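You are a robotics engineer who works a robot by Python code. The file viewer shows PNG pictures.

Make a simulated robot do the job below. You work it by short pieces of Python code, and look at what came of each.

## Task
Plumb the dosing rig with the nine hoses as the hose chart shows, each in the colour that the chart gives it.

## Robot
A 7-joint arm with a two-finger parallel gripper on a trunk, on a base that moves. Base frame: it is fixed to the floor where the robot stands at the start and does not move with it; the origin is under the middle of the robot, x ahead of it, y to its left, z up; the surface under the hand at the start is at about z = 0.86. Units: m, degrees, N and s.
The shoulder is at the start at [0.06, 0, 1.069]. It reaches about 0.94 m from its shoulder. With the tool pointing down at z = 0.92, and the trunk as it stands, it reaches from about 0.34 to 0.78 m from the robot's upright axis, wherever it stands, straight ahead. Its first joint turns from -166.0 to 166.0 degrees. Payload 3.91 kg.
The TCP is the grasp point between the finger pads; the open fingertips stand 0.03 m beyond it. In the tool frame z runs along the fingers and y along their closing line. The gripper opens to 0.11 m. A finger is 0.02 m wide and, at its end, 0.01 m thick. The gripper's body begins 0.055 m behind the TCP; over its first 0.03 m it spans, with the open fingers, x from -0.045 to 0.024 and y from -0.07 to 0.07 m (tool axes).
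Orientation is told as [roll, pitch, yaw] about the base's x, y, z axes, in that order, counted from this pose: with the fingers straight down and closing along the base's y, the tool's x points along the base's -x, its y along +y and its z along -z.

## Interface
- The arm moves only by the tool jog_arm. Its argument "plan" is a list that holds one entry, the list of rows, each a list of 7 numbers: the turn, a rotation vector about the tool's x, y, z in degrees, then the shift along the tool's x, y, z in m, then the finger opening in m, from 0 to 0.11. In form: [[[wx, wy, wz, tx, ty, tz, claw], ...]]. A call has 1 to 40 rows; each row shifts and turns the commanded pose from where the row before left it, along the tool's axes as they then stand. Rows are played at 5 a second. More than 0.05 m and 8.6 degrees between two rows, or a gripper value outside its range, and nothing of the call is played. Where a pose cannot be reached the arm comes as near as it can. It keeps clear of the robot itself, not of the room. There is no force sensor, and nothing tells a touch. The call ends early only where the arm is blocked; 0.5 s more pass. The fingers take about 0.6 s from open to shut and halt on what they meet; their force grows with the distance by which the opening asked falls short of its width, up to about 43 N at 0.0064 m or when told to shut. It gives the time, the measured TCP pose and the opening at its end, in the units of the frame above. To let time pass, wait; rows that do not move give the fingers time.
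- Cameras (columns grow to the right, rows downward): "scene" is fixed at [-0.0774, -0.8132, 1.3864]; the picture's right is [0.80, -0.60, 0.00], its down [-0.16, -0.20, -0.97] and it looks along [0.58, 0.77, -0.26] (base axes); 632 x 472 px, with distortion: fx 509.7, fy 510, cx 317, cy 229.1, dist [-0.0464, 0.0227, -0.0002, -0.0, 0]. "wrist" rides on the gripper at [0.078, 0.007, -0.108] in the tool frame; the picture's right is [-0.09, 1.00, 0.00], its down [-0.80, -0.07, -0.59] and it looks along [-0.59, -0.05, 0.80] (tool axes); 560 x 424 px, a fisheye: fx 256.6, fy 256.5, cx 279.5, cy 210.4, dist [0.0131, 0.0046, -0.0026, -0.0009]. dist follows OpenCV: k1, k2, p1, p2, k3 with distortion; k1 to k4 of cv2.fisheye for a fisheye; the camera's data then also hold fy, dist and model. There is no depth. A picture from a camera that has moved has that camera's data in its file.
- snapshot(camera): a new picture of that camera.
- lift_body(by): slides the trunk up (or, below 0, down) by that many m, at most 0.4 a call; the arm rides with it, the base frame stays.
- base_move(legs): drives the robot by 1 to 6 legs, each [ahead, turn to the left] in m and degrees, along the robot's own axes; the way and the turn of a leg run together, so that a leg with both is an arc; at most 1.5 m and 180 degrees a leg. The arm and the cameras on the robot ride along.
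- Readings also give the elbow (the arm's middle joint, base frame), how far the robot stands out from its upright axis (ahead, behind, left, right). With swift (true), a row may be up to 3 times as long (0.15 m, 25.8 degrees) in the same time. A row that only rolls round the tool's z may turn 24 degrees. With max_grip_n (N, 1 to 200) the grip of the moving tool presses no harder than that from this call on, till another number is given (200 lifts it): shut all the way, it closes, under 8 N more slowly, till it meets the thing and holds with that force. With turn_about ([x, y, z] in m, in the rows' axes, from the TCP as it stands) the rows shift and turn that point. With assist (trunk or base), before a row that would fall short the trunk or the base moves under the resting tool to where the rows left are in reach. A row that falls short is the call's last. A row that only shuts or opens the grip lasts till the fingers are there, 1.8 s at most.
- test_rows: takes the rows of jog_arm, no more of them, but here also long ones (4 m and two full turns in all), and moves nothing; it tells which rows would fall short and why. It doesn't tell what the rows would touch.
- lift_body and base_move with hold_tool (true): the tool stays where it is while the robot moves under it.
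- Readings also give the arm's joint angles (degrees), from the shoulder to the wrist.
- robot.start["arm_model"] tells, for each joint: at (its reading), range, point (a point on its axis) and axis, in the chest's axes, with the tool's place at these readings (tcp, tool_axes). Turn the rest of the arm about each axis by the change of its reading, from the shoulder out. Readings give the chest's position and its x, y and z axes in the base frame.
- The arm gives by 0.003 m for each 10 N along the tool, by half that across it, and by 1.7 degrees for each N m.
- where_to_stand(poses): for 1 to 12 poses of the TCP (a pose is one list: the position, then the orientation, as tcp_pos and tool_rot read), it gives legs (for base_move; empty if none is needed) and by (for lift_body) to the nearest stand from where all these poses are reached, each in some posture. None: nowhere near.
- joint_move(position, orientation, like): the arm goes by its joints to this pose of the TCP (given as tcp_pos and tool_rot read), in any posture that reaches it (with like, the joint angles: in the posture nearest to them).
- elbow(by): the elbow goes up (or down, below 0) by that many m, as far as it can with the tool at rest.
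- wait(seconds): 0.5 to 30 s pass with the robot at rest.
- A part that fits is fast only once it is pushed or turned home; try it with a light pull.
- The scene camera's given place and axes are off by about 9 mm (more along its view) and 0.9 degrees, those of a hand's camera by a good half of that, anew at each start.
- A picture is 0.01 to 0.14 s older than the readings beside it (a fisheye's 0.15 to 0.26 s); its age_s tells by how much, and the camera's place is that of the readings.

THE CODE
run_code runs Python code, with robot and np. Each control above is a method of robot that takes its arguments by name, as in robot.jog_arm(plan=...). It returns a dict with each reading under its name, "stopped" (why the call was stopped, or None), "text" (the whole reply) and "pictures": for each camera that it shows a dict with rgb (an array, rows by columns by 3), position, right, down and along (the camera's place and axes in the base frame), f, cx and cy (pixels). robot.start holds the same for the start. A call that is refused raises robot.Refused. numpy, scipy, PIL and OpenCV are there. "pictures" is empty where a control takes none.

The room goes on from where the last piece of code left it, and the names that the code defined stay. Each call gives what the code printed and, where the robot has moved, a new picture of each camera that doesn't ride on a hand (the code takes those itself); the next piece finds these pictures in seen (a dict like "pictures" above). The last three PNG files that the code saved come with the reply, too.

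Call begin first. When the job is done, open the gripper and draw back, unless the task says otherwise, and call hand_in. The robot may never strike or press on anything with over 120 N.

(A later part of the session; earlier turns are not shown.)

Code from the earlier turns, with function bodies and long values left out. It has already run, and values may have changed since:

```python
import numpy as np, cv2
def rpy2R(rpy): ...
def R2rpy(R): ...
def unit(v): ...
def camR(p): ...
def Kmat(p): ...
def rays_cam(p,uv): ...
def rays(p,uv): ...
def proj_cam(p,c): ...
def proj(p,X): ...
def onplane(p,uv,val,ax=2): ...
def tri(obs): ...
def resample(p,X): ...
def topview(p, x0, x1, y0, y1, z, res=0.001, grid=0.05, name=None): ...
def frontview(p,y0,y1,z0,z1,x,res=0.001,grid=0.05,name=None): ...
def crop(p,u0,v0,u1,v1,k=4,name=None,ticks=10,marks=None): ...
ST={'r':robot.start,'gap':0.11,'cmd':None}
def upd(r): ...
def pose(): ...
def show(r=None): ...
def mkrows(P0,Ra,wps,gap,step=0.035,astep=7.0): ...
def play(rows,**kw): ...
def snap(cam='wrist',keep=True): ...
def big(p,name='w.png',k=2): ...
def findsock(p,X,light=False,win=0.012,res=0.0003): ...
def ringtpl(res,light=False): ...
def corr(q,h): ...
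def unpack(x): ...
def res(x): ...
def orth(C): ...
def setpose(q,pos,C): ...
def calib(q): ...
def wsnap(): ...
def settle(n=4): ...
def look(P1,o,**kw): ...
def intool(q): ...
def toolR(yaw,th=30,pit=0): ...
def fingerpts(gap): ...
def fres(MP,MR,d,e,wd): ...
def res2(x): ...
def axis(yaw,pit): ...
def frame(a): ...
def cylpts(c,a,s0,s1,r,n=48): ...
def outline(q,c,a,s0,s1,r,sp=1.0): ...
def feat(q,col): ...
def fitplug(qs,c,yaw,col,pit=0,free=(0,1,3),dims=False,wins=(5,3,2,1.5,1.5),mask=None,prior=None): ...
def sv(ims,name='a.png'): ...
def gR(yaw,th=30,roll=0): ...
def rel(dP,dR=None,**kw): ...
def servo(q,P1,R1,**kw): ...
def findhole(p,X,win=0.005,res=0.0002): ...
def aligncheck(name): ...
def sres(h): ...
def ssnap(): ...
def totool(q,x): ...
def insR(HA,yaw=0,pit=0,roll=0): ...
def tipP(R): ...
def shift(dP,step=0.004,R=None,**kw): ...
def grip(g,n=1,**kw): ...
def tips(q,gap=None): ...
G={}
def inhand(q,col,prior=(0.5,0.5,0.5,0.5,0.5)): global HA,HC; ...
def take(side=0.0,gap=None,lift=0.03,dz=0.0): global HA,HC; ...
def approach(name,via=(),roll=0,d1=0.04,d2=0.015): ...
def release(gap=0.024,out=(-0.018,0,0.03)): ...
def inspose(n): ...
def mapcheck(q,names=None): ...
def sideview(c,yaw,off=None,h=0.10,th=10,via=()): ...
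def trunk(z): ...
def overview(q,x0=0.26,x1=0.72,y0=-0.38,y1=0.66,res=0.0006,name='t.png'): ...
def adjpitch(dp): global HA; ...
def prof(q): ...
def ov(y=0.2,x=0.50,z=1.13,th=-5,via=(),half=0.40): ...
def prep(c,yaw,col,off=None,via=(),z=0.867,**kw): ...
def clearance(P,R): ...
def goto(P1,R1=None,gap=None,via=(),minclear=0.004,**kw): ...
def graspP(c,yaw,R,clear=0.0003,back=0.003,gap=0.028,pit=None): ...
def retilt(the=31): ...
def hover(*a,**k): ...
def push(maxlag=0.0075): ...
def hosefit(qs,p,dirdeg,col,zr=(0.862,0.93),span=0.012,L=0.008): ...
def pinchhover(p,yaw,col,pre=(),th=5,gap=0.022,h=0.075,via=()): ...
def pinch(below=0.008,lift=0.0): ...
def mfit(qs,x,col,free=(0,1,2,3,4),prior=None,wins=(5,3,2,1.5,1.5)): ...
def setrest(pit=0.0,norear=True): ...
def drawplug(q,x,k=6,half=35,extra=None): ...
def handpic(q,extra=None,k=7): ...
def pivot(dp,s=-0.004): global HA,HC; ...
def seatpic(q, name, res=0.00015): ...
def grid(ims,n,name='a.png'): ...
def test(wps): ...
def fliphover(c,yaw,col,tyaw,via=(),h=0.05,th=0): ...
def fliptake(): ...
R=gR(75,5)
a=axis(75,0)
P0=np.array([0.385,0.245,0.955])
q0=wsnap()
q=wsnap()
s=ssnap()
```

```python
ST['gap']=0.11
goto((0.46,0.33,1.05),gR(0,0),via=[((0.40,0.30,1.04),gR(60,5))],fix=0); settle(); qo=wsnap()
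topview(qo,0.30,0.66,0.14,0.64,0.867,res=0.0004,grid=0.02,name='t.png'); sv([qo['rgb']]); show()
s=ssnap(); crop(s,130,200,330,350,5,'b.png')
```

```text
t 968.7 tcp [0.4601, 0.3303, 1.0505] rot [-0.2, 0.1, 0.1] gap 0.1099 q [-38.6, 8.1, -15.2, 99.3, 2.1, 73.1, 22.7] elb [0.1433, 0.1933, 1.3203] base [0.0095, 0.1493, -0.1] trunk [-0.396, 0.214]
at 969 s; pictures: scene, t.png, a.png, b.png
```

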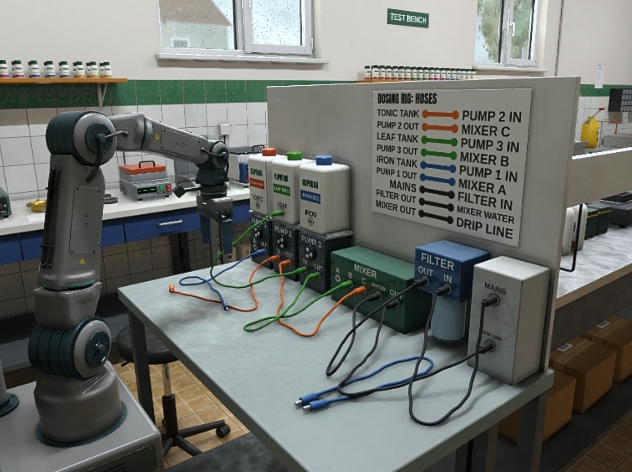

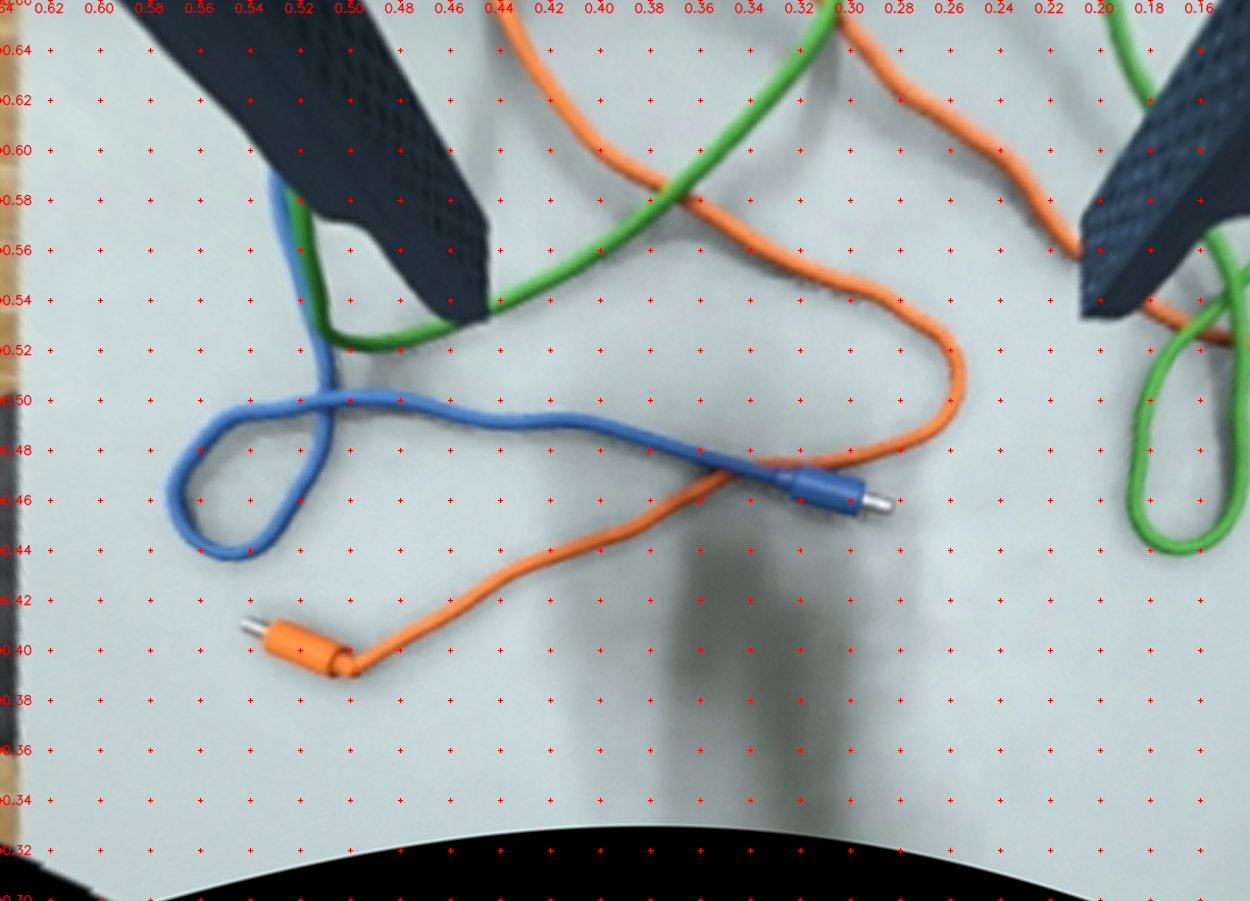

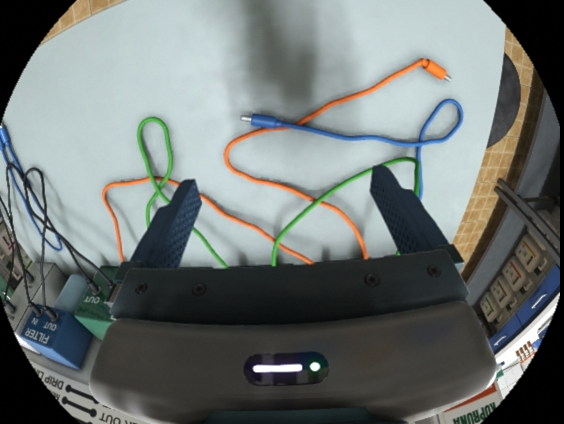

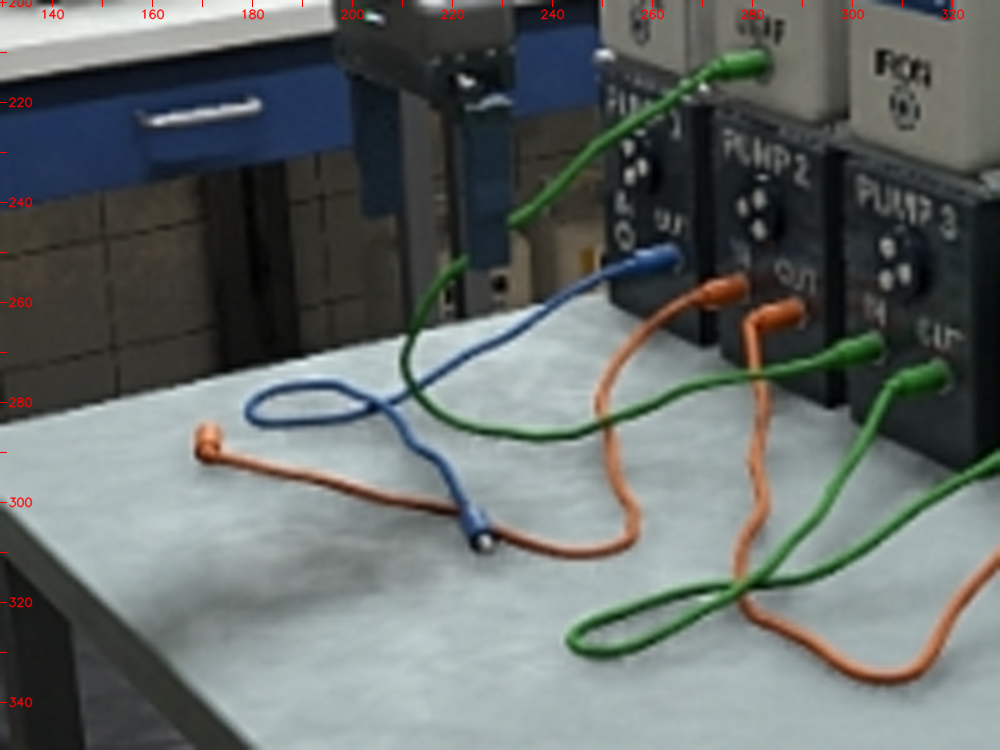

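```python
s=ssnap()
q=pinchhover((0.484,0.374),76,'b',pre=[qo,s],gap=0.02,via=[((0.44,0.33,1.04),gR(60,5))])
```

```text
hose at [0.4821 0.3745 0.867 ] 0.6
t 972.0 tcp [0.485, 0.3723, 0.9639] rot [-0.1, -5.2, 75.9] gap 0.0196 q [-36.8, 15.8, -12.3, 103.8, 8.6, 57.7, -55.4] elb [0.1823, 0.2239, 1.3047] base [0.0095, 0.1493, -0.1] trunk [-0.396, 0.214]
at 972 s; pictures: scene, a.png
```

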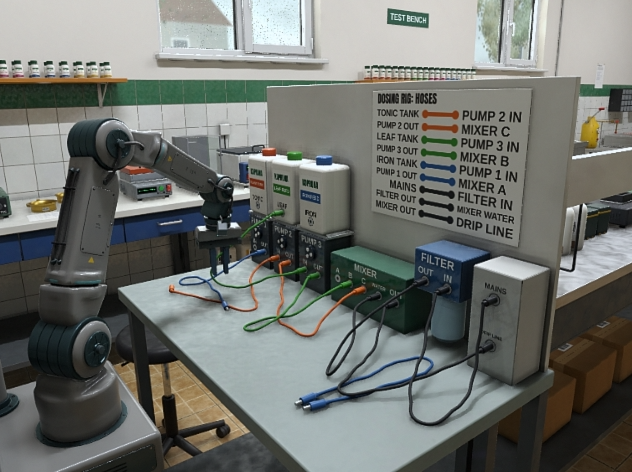

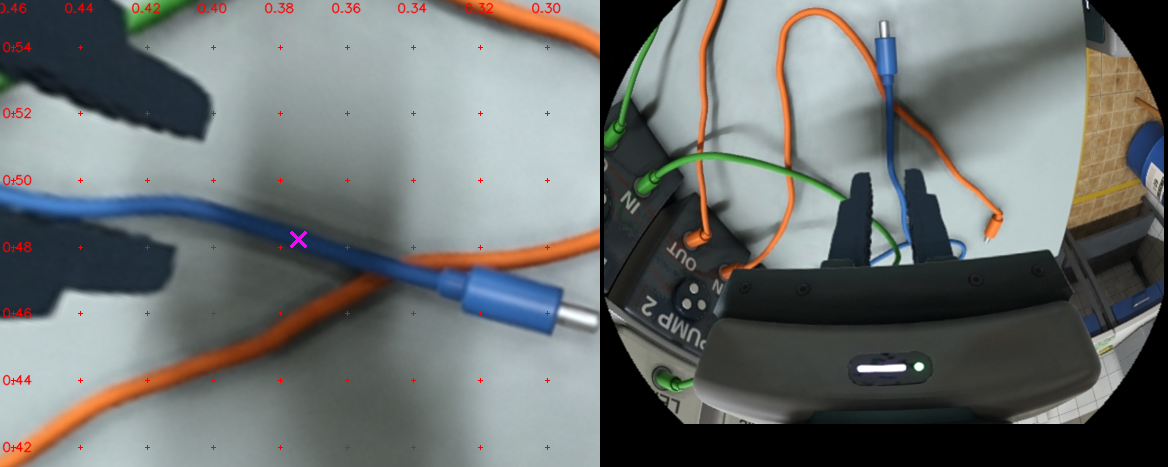

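```python
G['X']=G['X']+axis(76,0)*0.013
pinch()
rel([0,0,0.014],step=0.007)
P,R=pose()
goto(P+[-0.048,0.0,0],gR(62,5),step=0.006,fix=0); rel([0,0,-0.008],step=0.004); settle(); q0=wsnap()
grip(0.02,max_grip_n=200); settle(); rel([0,0,0.08],step=0.015); settle(); q=wsnap(); show()
im=topview(q,0.34,0.56,0.22,0.48,0.867,res=0.0003,grid=0.02,name='t.png')
sv([q0['rgb'],q['rgb']])
```

```text
off [-1.   1.  -0.2]
t 975.9 tcp [0.4834, 0.3856, 0.8916] rot [-0.1, -5.1, 76.0] gap 0.0057 q [-36.5, 21.5, -10.4, 108.4, 10.4, 47.4, -55.8] elb [0.2106, 0.2451, 1.2908] base [0.0095, 0.1493, -0.1] trunk [-0.396, 0.214]  
t 985.1 tcp [0.4358, 0.385, 0.9792] rot [-0.1, -4.9, 62.1] gap 0.0202 q [-42.6, 9.4, -12.3, 109.8, 5.3, 56.9, -34.4] elb [0.1421, 0.2072, 1.3192] base [0.0095, 0.1493, -0.1] trunk [-0.396, 0.214]
at 985 s; pictures: scene, t.png, a.png
```

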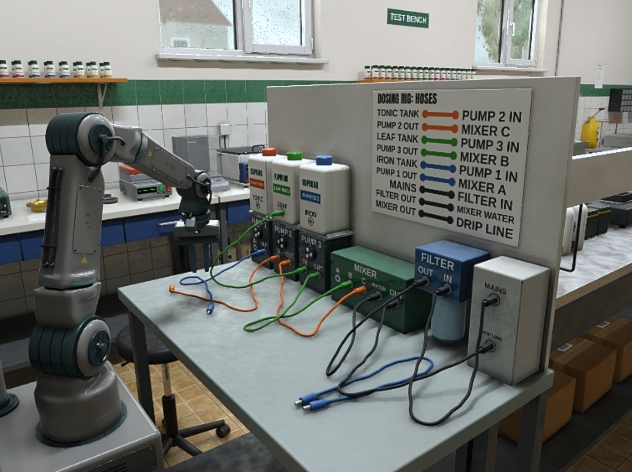

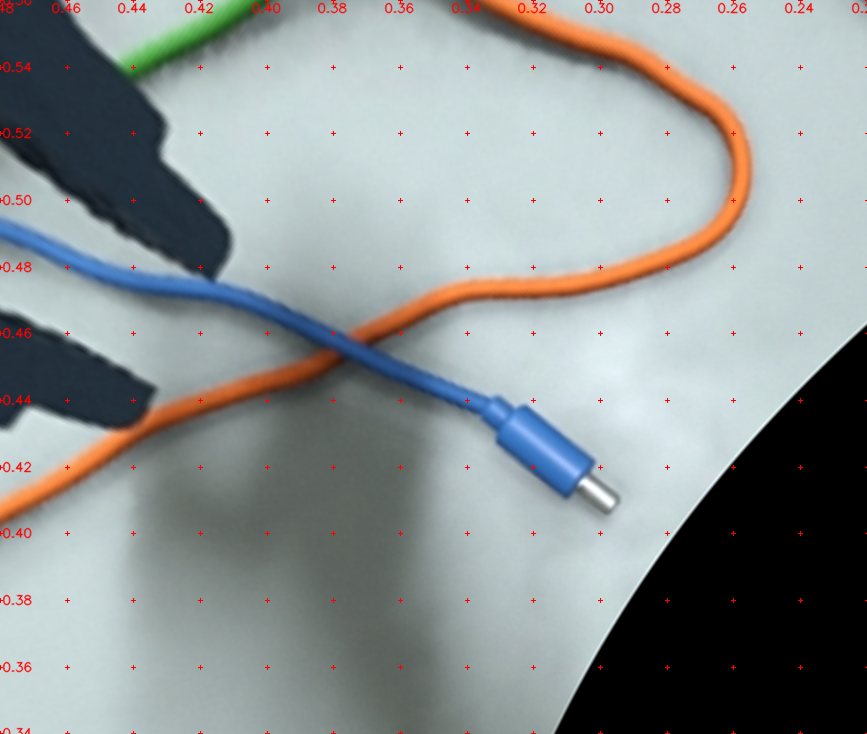

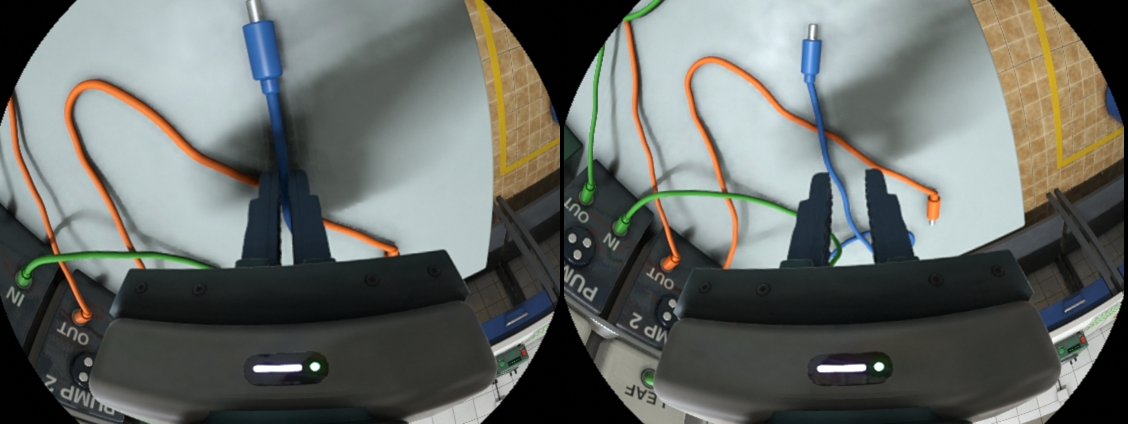

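```python
qside=q
print(test([((0.41,0.32,1.03),gR(0,5)),((0.42,0.32,1.01),gR(-70,10)),((0.43,0.325,0.95),gR(-128,30)),((0.435,0.328,0.89),gR(-128,30))]))
ST['gap']=0.026; G['norear']=False
goto((0.41,0.32,1.03),gR(0,5),fix=0)
qa=sideview((0.425,0.316),-128,off=50)
hover((0.425,0.316,0.867),-128,'b',pre=[qa])
setrest(0)
```

```text
every row is in reach
multi [   0.4243    0.3167    0.8691 -128.5658   -2.2098] 0.2 [95, 79, 75]
last  [   0.4243    0.3175    0.8691 -129.1983   -2.2098] 0.27 [75]
t 996.0 tcp [0.4327, 0.3281, 0.9097] rot [0.1, -30.0, -128.8] gap 0.0267 q [-51.2, 28.7, -26.4, 101.6, -0.7, 79.5, 153.6] elb [0.2101, 0.3039, 1.2686] base [0.0095, 0.1493, -0.1] trunk [-0.396, 0.214]  
[   0.4243    0.3154    0.867  -128.622     0.    ] 0.11 [84]
[   0.4231    0.3149    0.867  -128.9565    0.    ] 0.11 [74]
[   0.4222    0.315     0.867  -129.2149    0.    ] 0.09 [69]
at 996 s; pictures: scene, a.png, d.png
```

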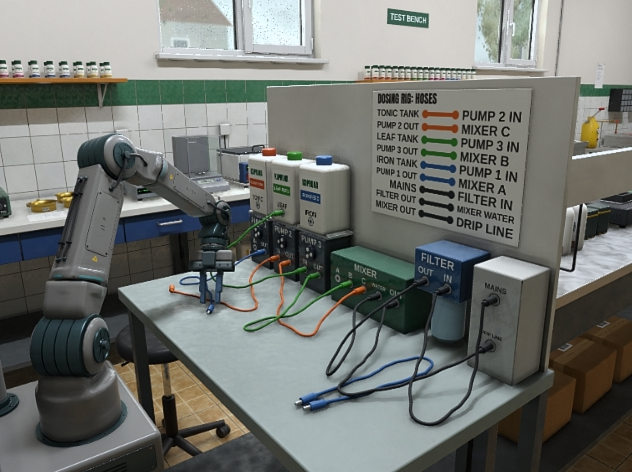

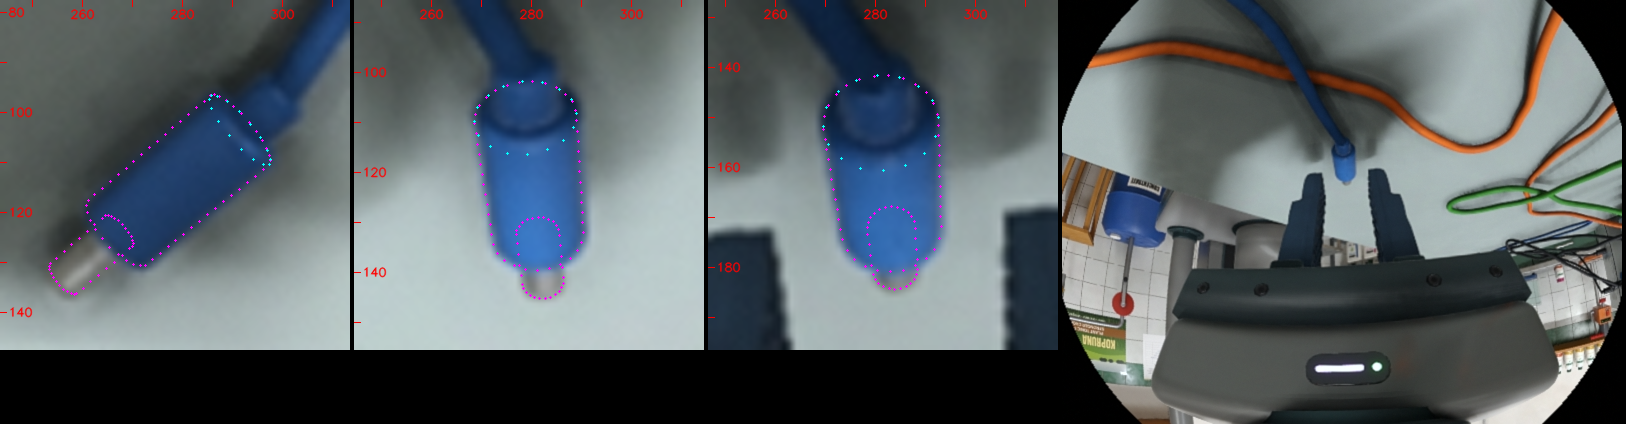

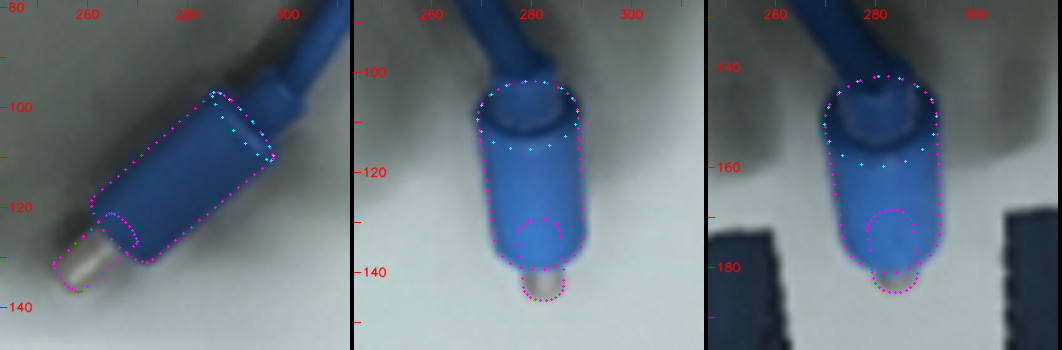

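```python
take()
```

```text
down: off by [-0.5 -0.4  0.3]
x3 [   0.4222    0.3151    0.867  -128.787     0.    ] 0.08 [61]
in tool [ 0.001  -0.      0.0278] [-0.8658  0.0063  0.5003]
t 1001.2 tcp [0.4315, 0.3245, 0.9212] rot [0.1, -30.0, -129.8] gap 0.0135 q [-51.3, 27.6, -26.8, 101.5, -0.8, 80.8, 154.2] elb [0.2095, 0.2974, 1.2708] base [0.0095, 0.1493, -0.1] trunk [-0.396, 0.214]  
in hand change mm [ 0.4  0.  -0.1] pitch -0.6 0.18 [19]
at 1001 s; pictures: scene, a.png
```

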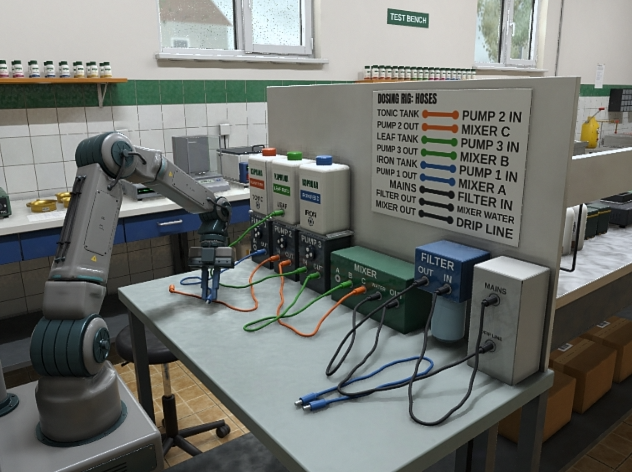

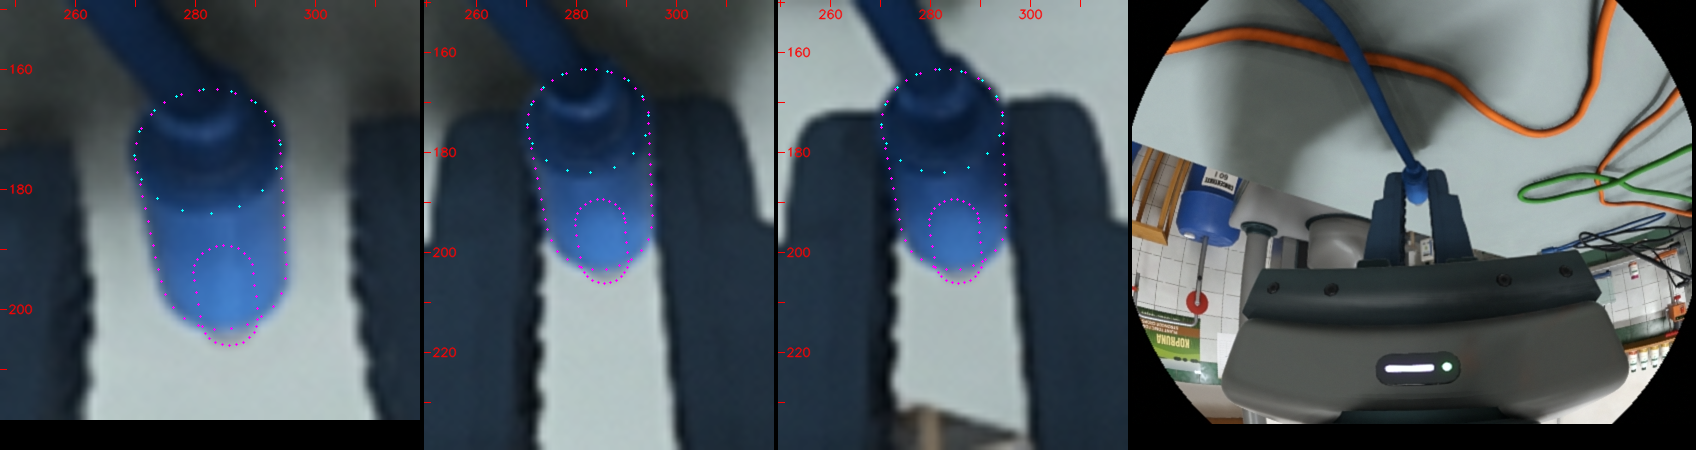

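```python
goto((0.41,0.29,1.06),gR(-120,30),step=0.02,fix=0); settle(); s1=ssnap()
goto((0.40,0.225,1.10),gR(-100,30),step=0.015,fix=0); settle(); show()
q=wsnap(); sv([q['rgb'],handpic(q,k=5)]); s=ssnap(); crop(s1,130,170,330,350,4,'c.png'); crop(s,130,170,330,350,4,'b.png')
```

```text
t 1005.9 tcp [0.3994, 0.2244, 1.1004] rot [0.0, -29.8, -100.0] gap 0.0135 q [-52.7, 1.0, -26.3, 103.7, -23.3, 93.6, 128.5] elb [0.1051, 0.174, 1.3293] base [0.0095, 0.1493, -0.1] trunk [-0.396, 0.214]
at 1006 s; pictures: scene, a.png, c.png, b.png
```

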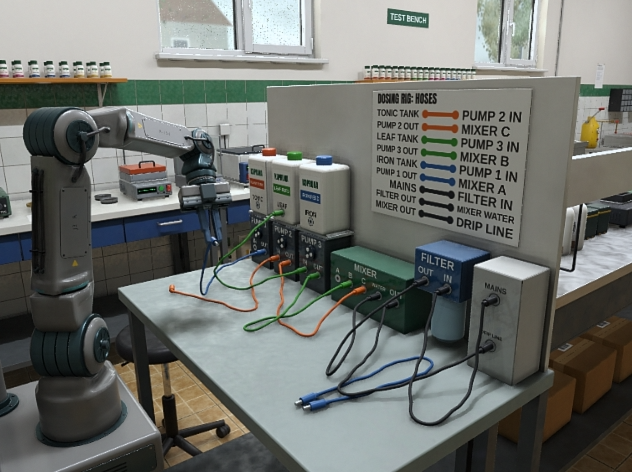

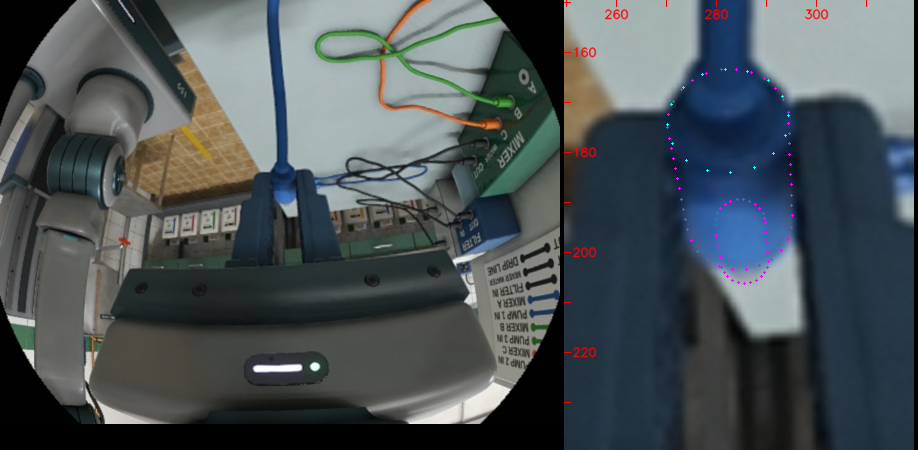

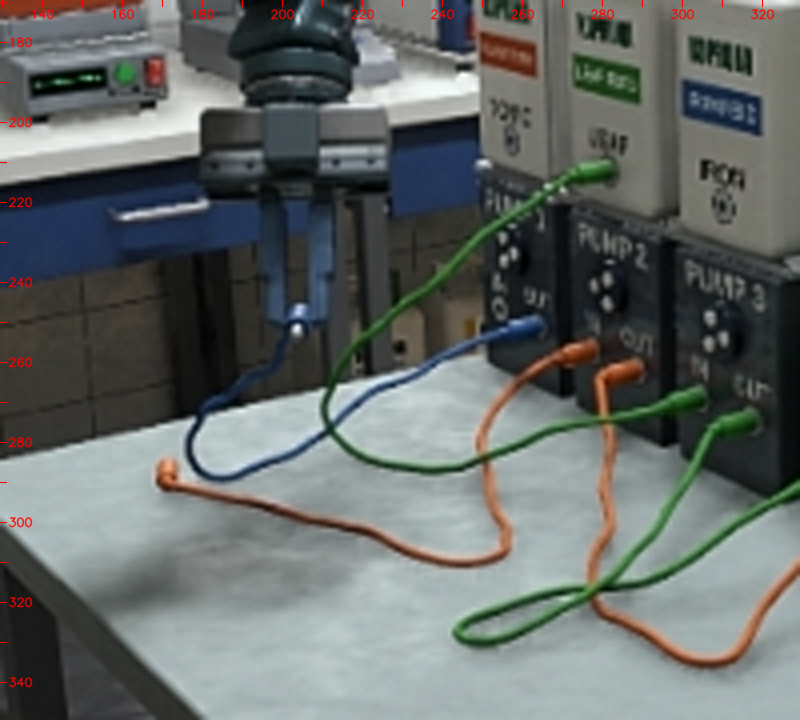

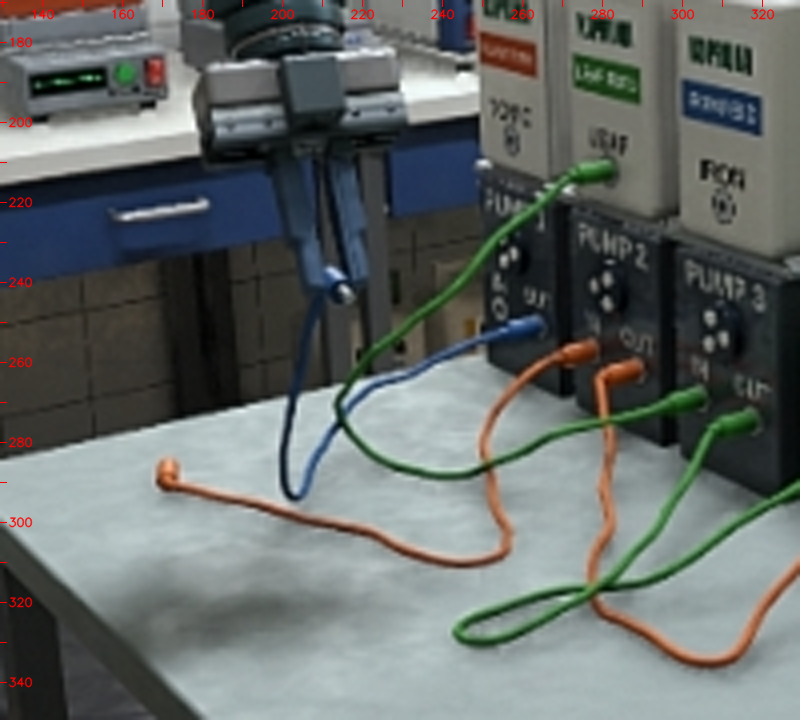

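```python
goto((0.50,0.20,1.06),gR(-45,30),step=0.02,fix=0)
trunk(0.90)
goto((0.59,0.17,0.99),gR(-5,30),step=0.015,fix=0); settle(); show()
q=wsnap(); sv([q['rgb'],handpic(q,k=5)]); s=ssnap(); crop(s,130,170,400,370,4,'b.png')
```

```text
t 1011.8 tcp [0.5908, 0.1715, 0.989] rot [-0.1, -30.2, -5.1] gap 0.0135 q [-33.8, 9.0, -32.8, 106.4, 1.8, 36.0, 6.3] elb [0.1541, 0.182, 1.2706] base [0.0095, 0.1493, -0.1] trunk [-0.346, 0.264]
at 1012 s; pictures: scene, a.png, b.png
```

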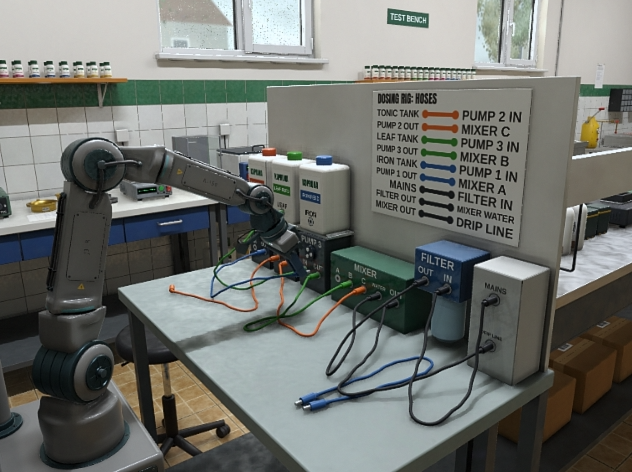

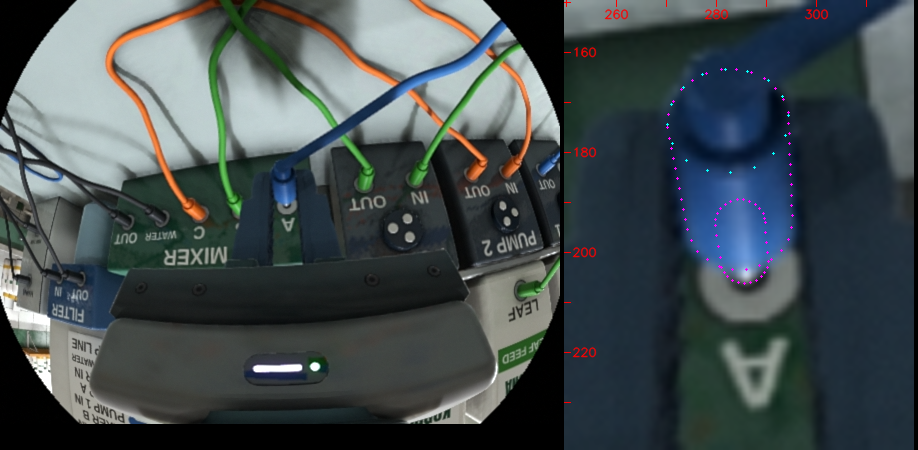

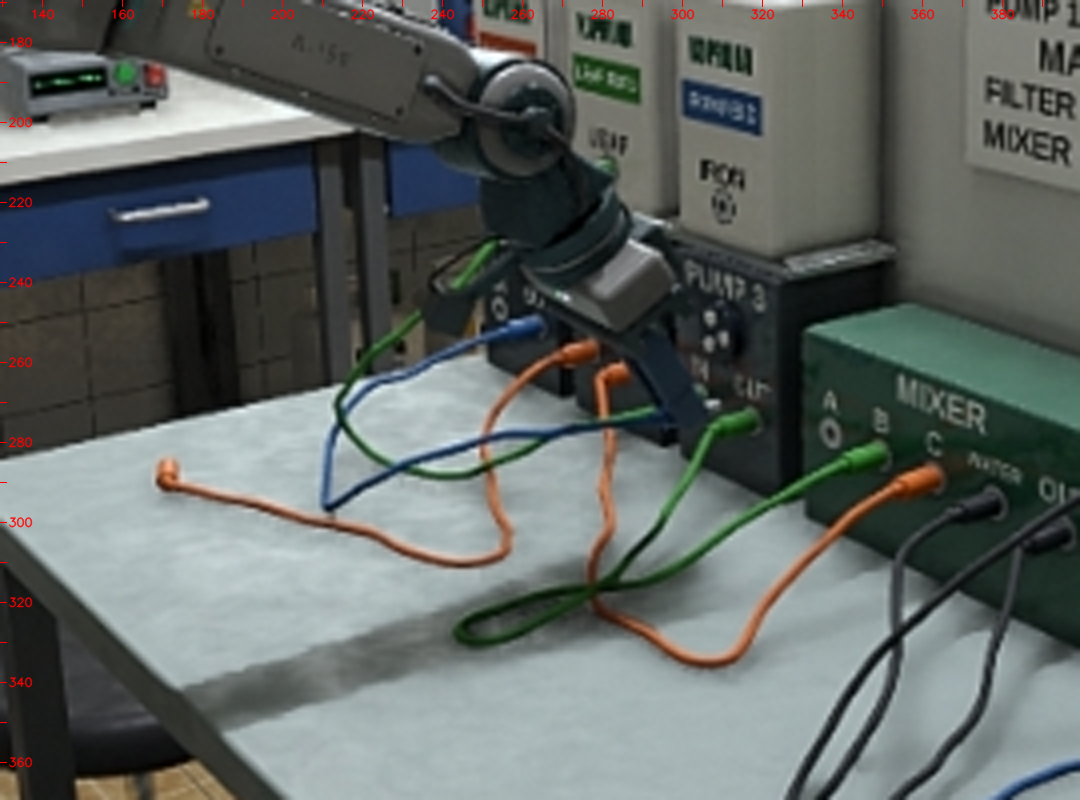

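```python
approach('A',d1=0.04,d2=0.022)
s=ssnap(); crop(s,130,170,400,370,4,'a.png')
```

```text
A hole-map [ 0.   0.4 -0.2] score 0.96 hole-tip [39.3  1.3  0.2] axis yaw -0.1 pitch -0.3
A hole-map [0. 1. 0.] score 0.95 hole-tip [22.5  0.1 -0.6] axis yaw -0.0 pitch 0.4
t 1014.4 tcp [0.653, 0.1579, 0.954] rot [0.2, -30.4, -0.2] gap 0.0135 q [-22.3, 19.5, -26.5, 98.7, 16.2, 34.2, -11.6] elb [0.2202, 0.1952, 1.2522] base [0.0095, 0.1493, -0.1] trunk [-0.346, 0.264]  
in hand change mm [-0.1  0.   0.6] pitch 1.0 0.56 [17]
at 1014 s; pictures: scene, b.png, a.png
```

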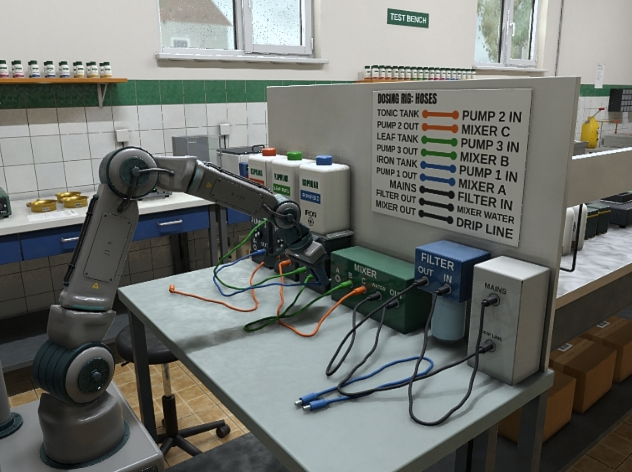

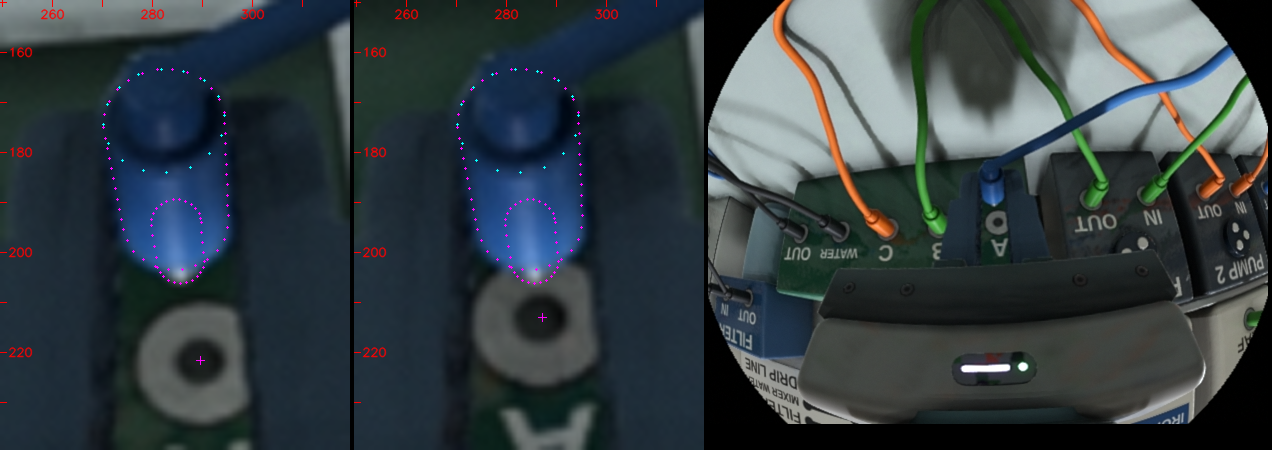

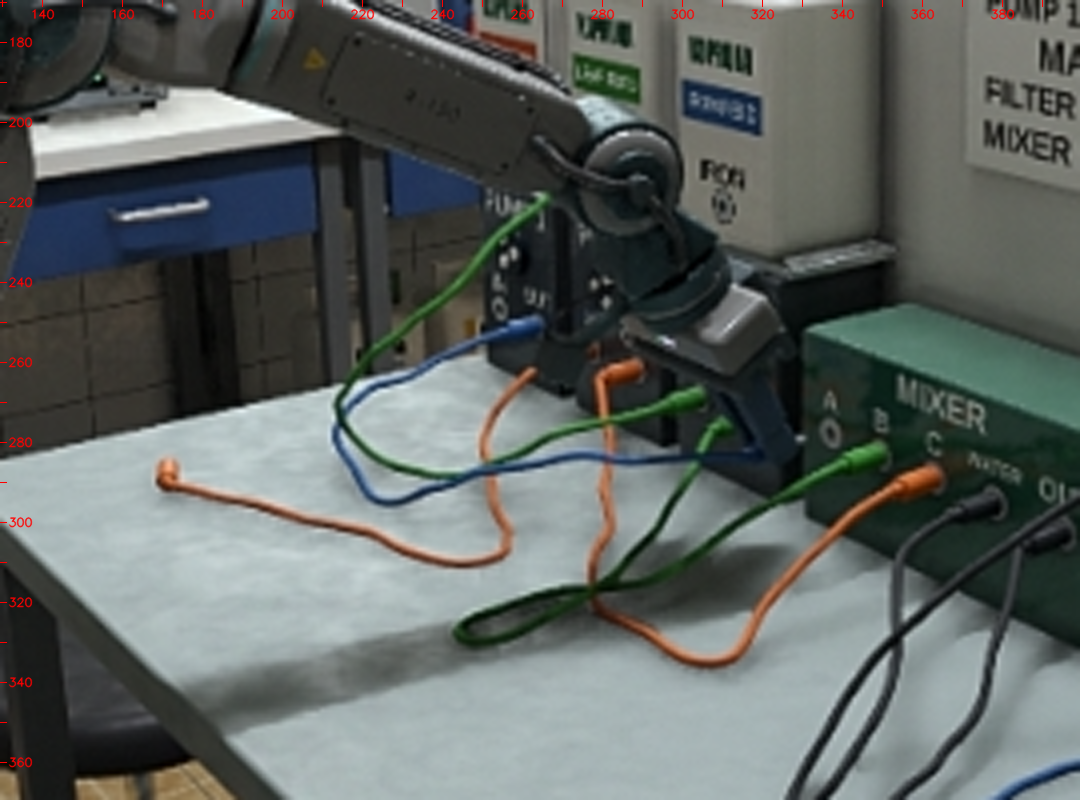

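```python
ok=push()
if ok:
    release()
    goto((0.58,0.12,1.08),gR(0,20),via=[((0.63,0.155,1.02),gR(0,28))],fix=0)
show()
```

```text
cmd 5.0 depth 4.5 lag [ 0.5  1.4 -1.7] [0.2, -30.1, -0.2] 0.0135 
 cmd 16.5 depth 12.5 lag [ 4.   0.2 -0.1] [0.3, -29.9, -0.3] 0.0135 
 cmd 18.5 depth 12.7 lag [ 5.8  0.3 -0.3] [0.3, -29.5, -0.2] 0.0135 
 cmd 10.7 depth 12.3 lag [-1.6  0.2  0.3] [0.2, -30.3, -0.4] 0.0135 
 cmd 12.7 depth 12.3 lag [0.4 0.2 0.2] [0.2, -30.3, -0.4] 0.0135 
HOME
seated: centre off mm [ 3.5 -0.6  0. ] 0.4 [57]
t 1026.0 tcp [0.5809, 0.1207, 1.0804] rot [0.1, -20.1, 0.2] gap 0.024 q [-23.1, 9.4, -31.0, 87.7, 8.0, 64.3, -9.2] elb [0.1626, 0.1679, 1.2675] base [0.0095, 0.1493, -0.1] trunk [-0.346, 0.264]
at 1026 s; pictures: scene, c.png
```

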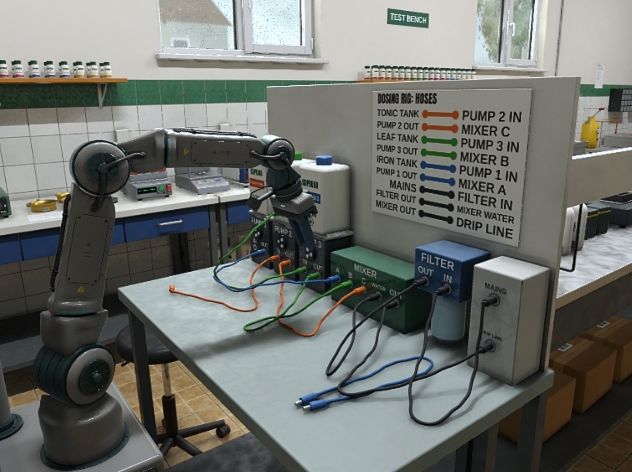

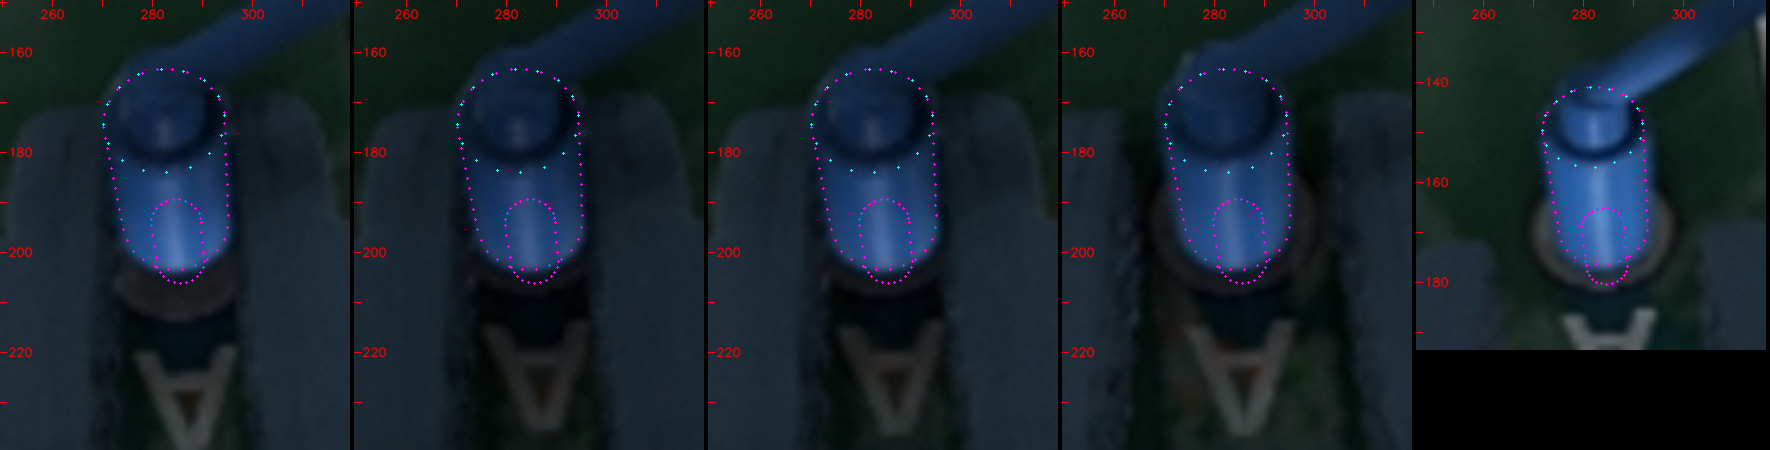

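```python
ST['gap']=0.026; G['norear']=False
goto((0.45,-0.05,1.10),gR(-20,8),fix=0); trunk(1.02)
print(test([((0.41,-0.14,1.06),gR(-80,8)),((0.38,-0.168,0.96),gR(-130,10)),((0.40,-0.159,0.95),gR(-180,30)),((0.40,-0.159,0.89),gR(-180,30))]))
qa=sideview((0.385,-0.159),-180,off=50,via=[((0.41,-0.14,1.06),gR(-80,8))]); show()
topview(qa,0.33,0.47,-0.26,-0.08,0.867,res=0.0003,grid=0.02,name='t.png'); sv([qa['rgb']])
```

```text
every row is in reach
t 1035.0 tcp [0.3764, -0.1681, 0.9612] rot [0.0, -9.9, -129.8] gap 0.0266 q [-6.5, 30.4, -60.4, 113.7, 21.4, 50.3, 66.2] elb [0.2741, 0.1383, 1.3386] base [0.0095, 0.1493, -0.1] trunk [-0.465, 0.145]
at 1035 s; pictures: scene, t.png, a.png
```

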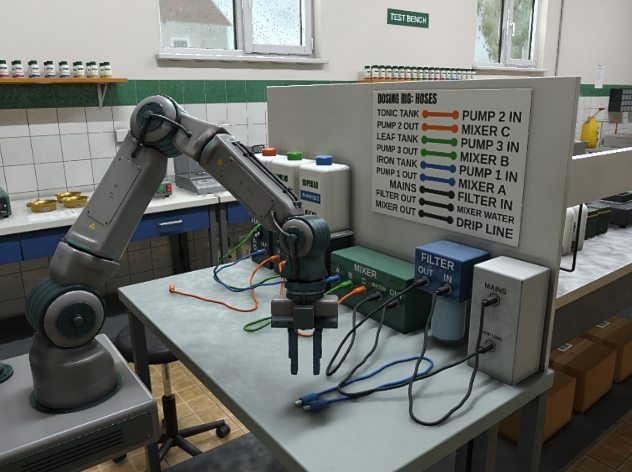

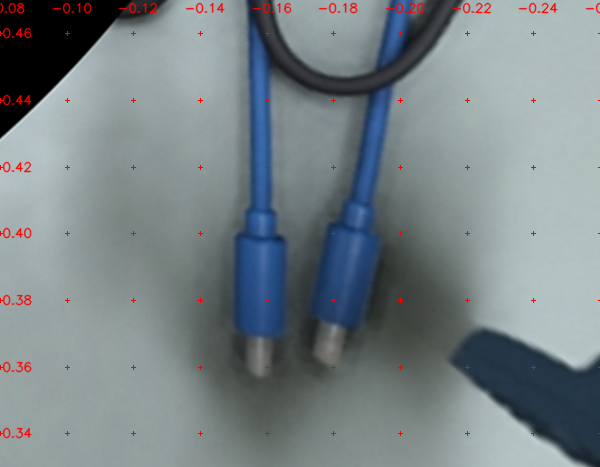

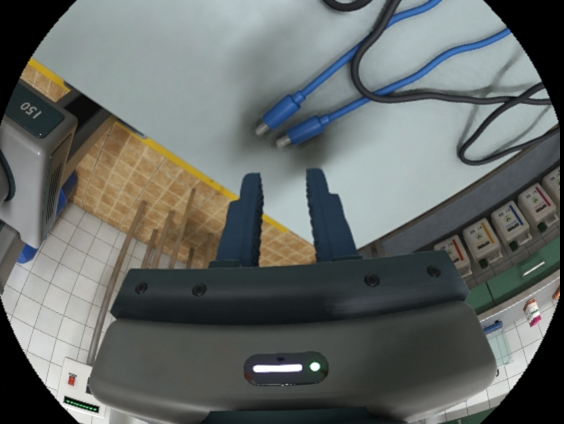

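```python
q=pinchhover((0.421,-0.158),-180,'b',pre=[qa],gap=0.018,via=[((0.39,-0.165,0.98),gR(-150,8))])
```

```text
hose at [ 0.421 -0.158  0.867] 0.79
t 1038.0 tcp [0.4239, -0.1583, 0.9646] rot [-0.1, -5.0, -180.0] gap 0.0189 q [-7.9, 40.5, -66.5, 104.6, 36.3, 65.2, 108.4] elb [0.3269, 0.1485, 1.2973] base [0.0095, 0.1493, -0.1] trunk [-0.465, 0.145]
at 1038 s; pictures: scene, a.png
```

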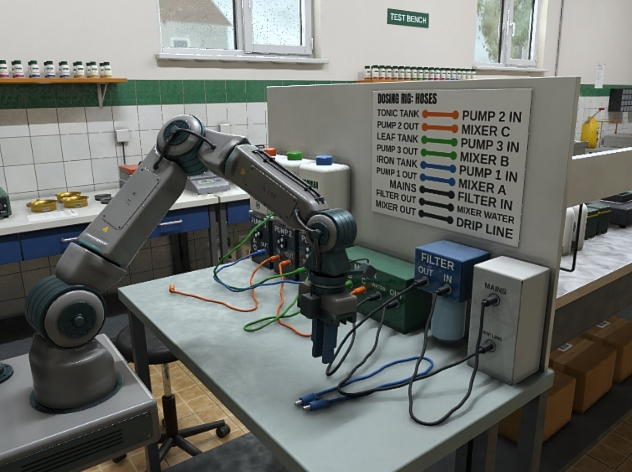

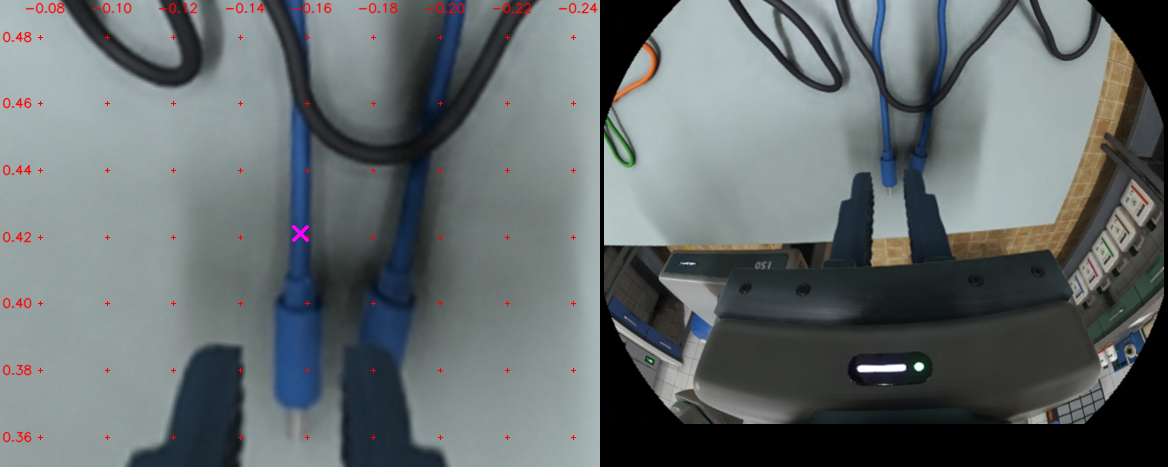

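```python
pinch()
P,R=pose()
goto(P+[-0.005,0.04,0.002],gR(-192,5),step=0.006,fix=0); settle(); q0=wsnap()
grip(0.02,max_grip_n=200); settle(); rel([0,0,0.07],step=0.015); settle(); q=wsnap(); show()
im=topview(q,0.32,0.50,-0.25,-0.05,0.867,res=0.0003,grid=0.02,name='t.png')
sv([q0['rgb'],q['rgb']])
```

```text
off [-0.4 -1.1  0.7]
t 1042.3 tcp [0.4234, -0.1601, 0.8928] rot [0.0, -5.2, 179.6] gap 0.0053 q [-4.2, 46.2, -60.8, 107.9, 43.0, 57.9, 104.6] elb [0.3561, 0.1375, 1.2687] base [0.0095, 0.1493, -0.1] trunk [-0.465, 0.145]  
t 1047.6 tcp [0.4178, -0.1173, 0.9651] rot [-0.3, -4.7, 168.1] gap 0.0202 q [-15.5, 39.3, -71.0, 109.9, 37.9, 65.3, 120.5] elb [0.3135, 0.1776, 1.308] base [0.0095, 0.1493, -0.1] trunk [-0.465, 0.145]
at 1048 s; pictures: scene, t.png, a.png
```

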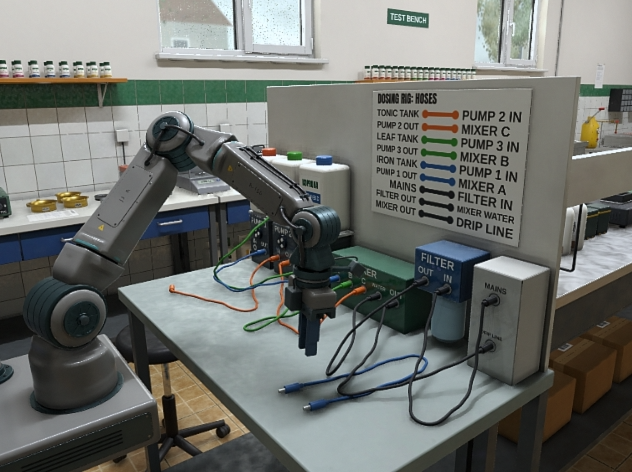

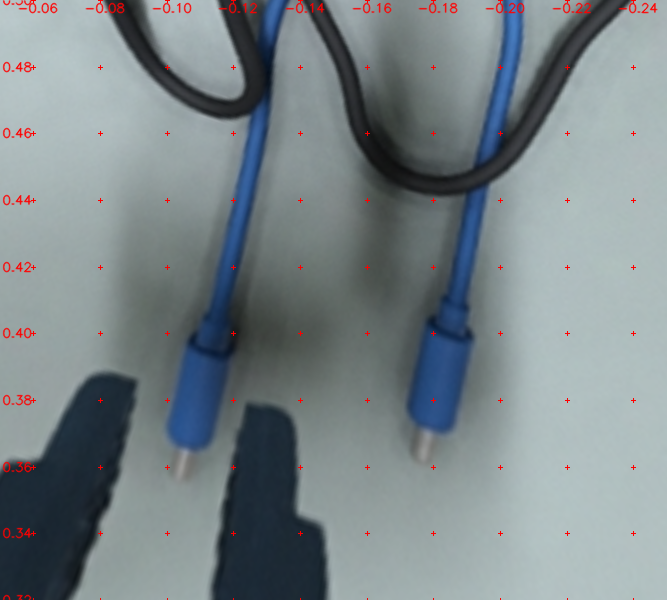

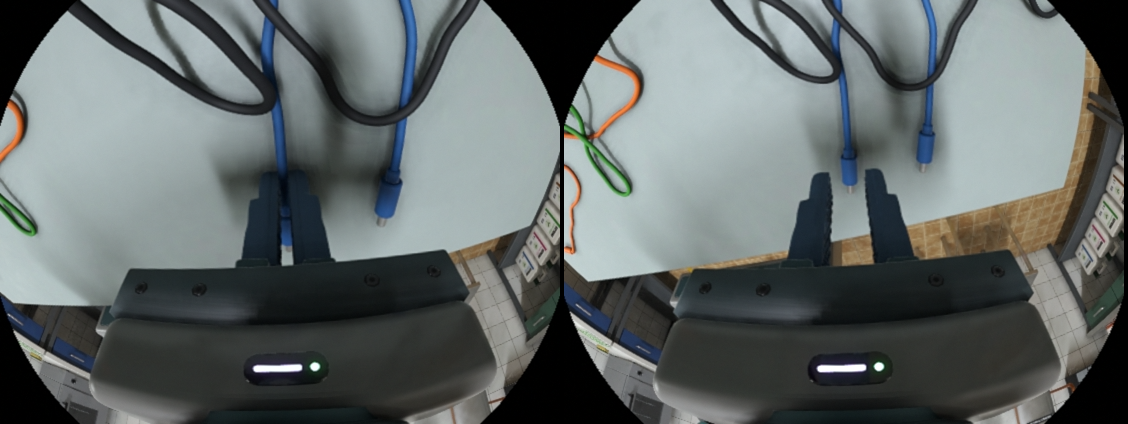

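```python
ST['gap']=0.026; G['norear']=False
qa=sideview((0.388,-0.181),-189,off=50)
hover((0.388,-0.181,0.867),-189,'b',pre=[qa])
setrest(0)
```

```text
multi [   0.3882   -0.1823    0.8672 -192.9445    1.1097] 0.27 [99, 81, 79]
last  [   0.388    -0.182     0.8672 -192.7773    1.1097] 0.14 [79]
t 1054.2 tcp [0.4015, -0.1846, 0.9094] rot [0.0, -30.0, 167.4] gap 0.0263 q [0.2, 60.0, -65.6, 90.9, 30.5, 82.8, 121.1] elb [0.4024, 0.114, 1.1986] base [0.0095, 0.1493, -0.1] trunk [-0.465, 0.145]  
[   0.3881   -0.1823    0.867  -192.2353    0.    ] 0.16 [81]
[   0.3879   -0.1826    0.867  -192.6185    0.    ] 0.11 [68]
[   0.3875   -0.1819    0.867  -192.5592    0.    ] 0.11 [66]
at 1054 s; pictures: scene, a.png, d.png
```

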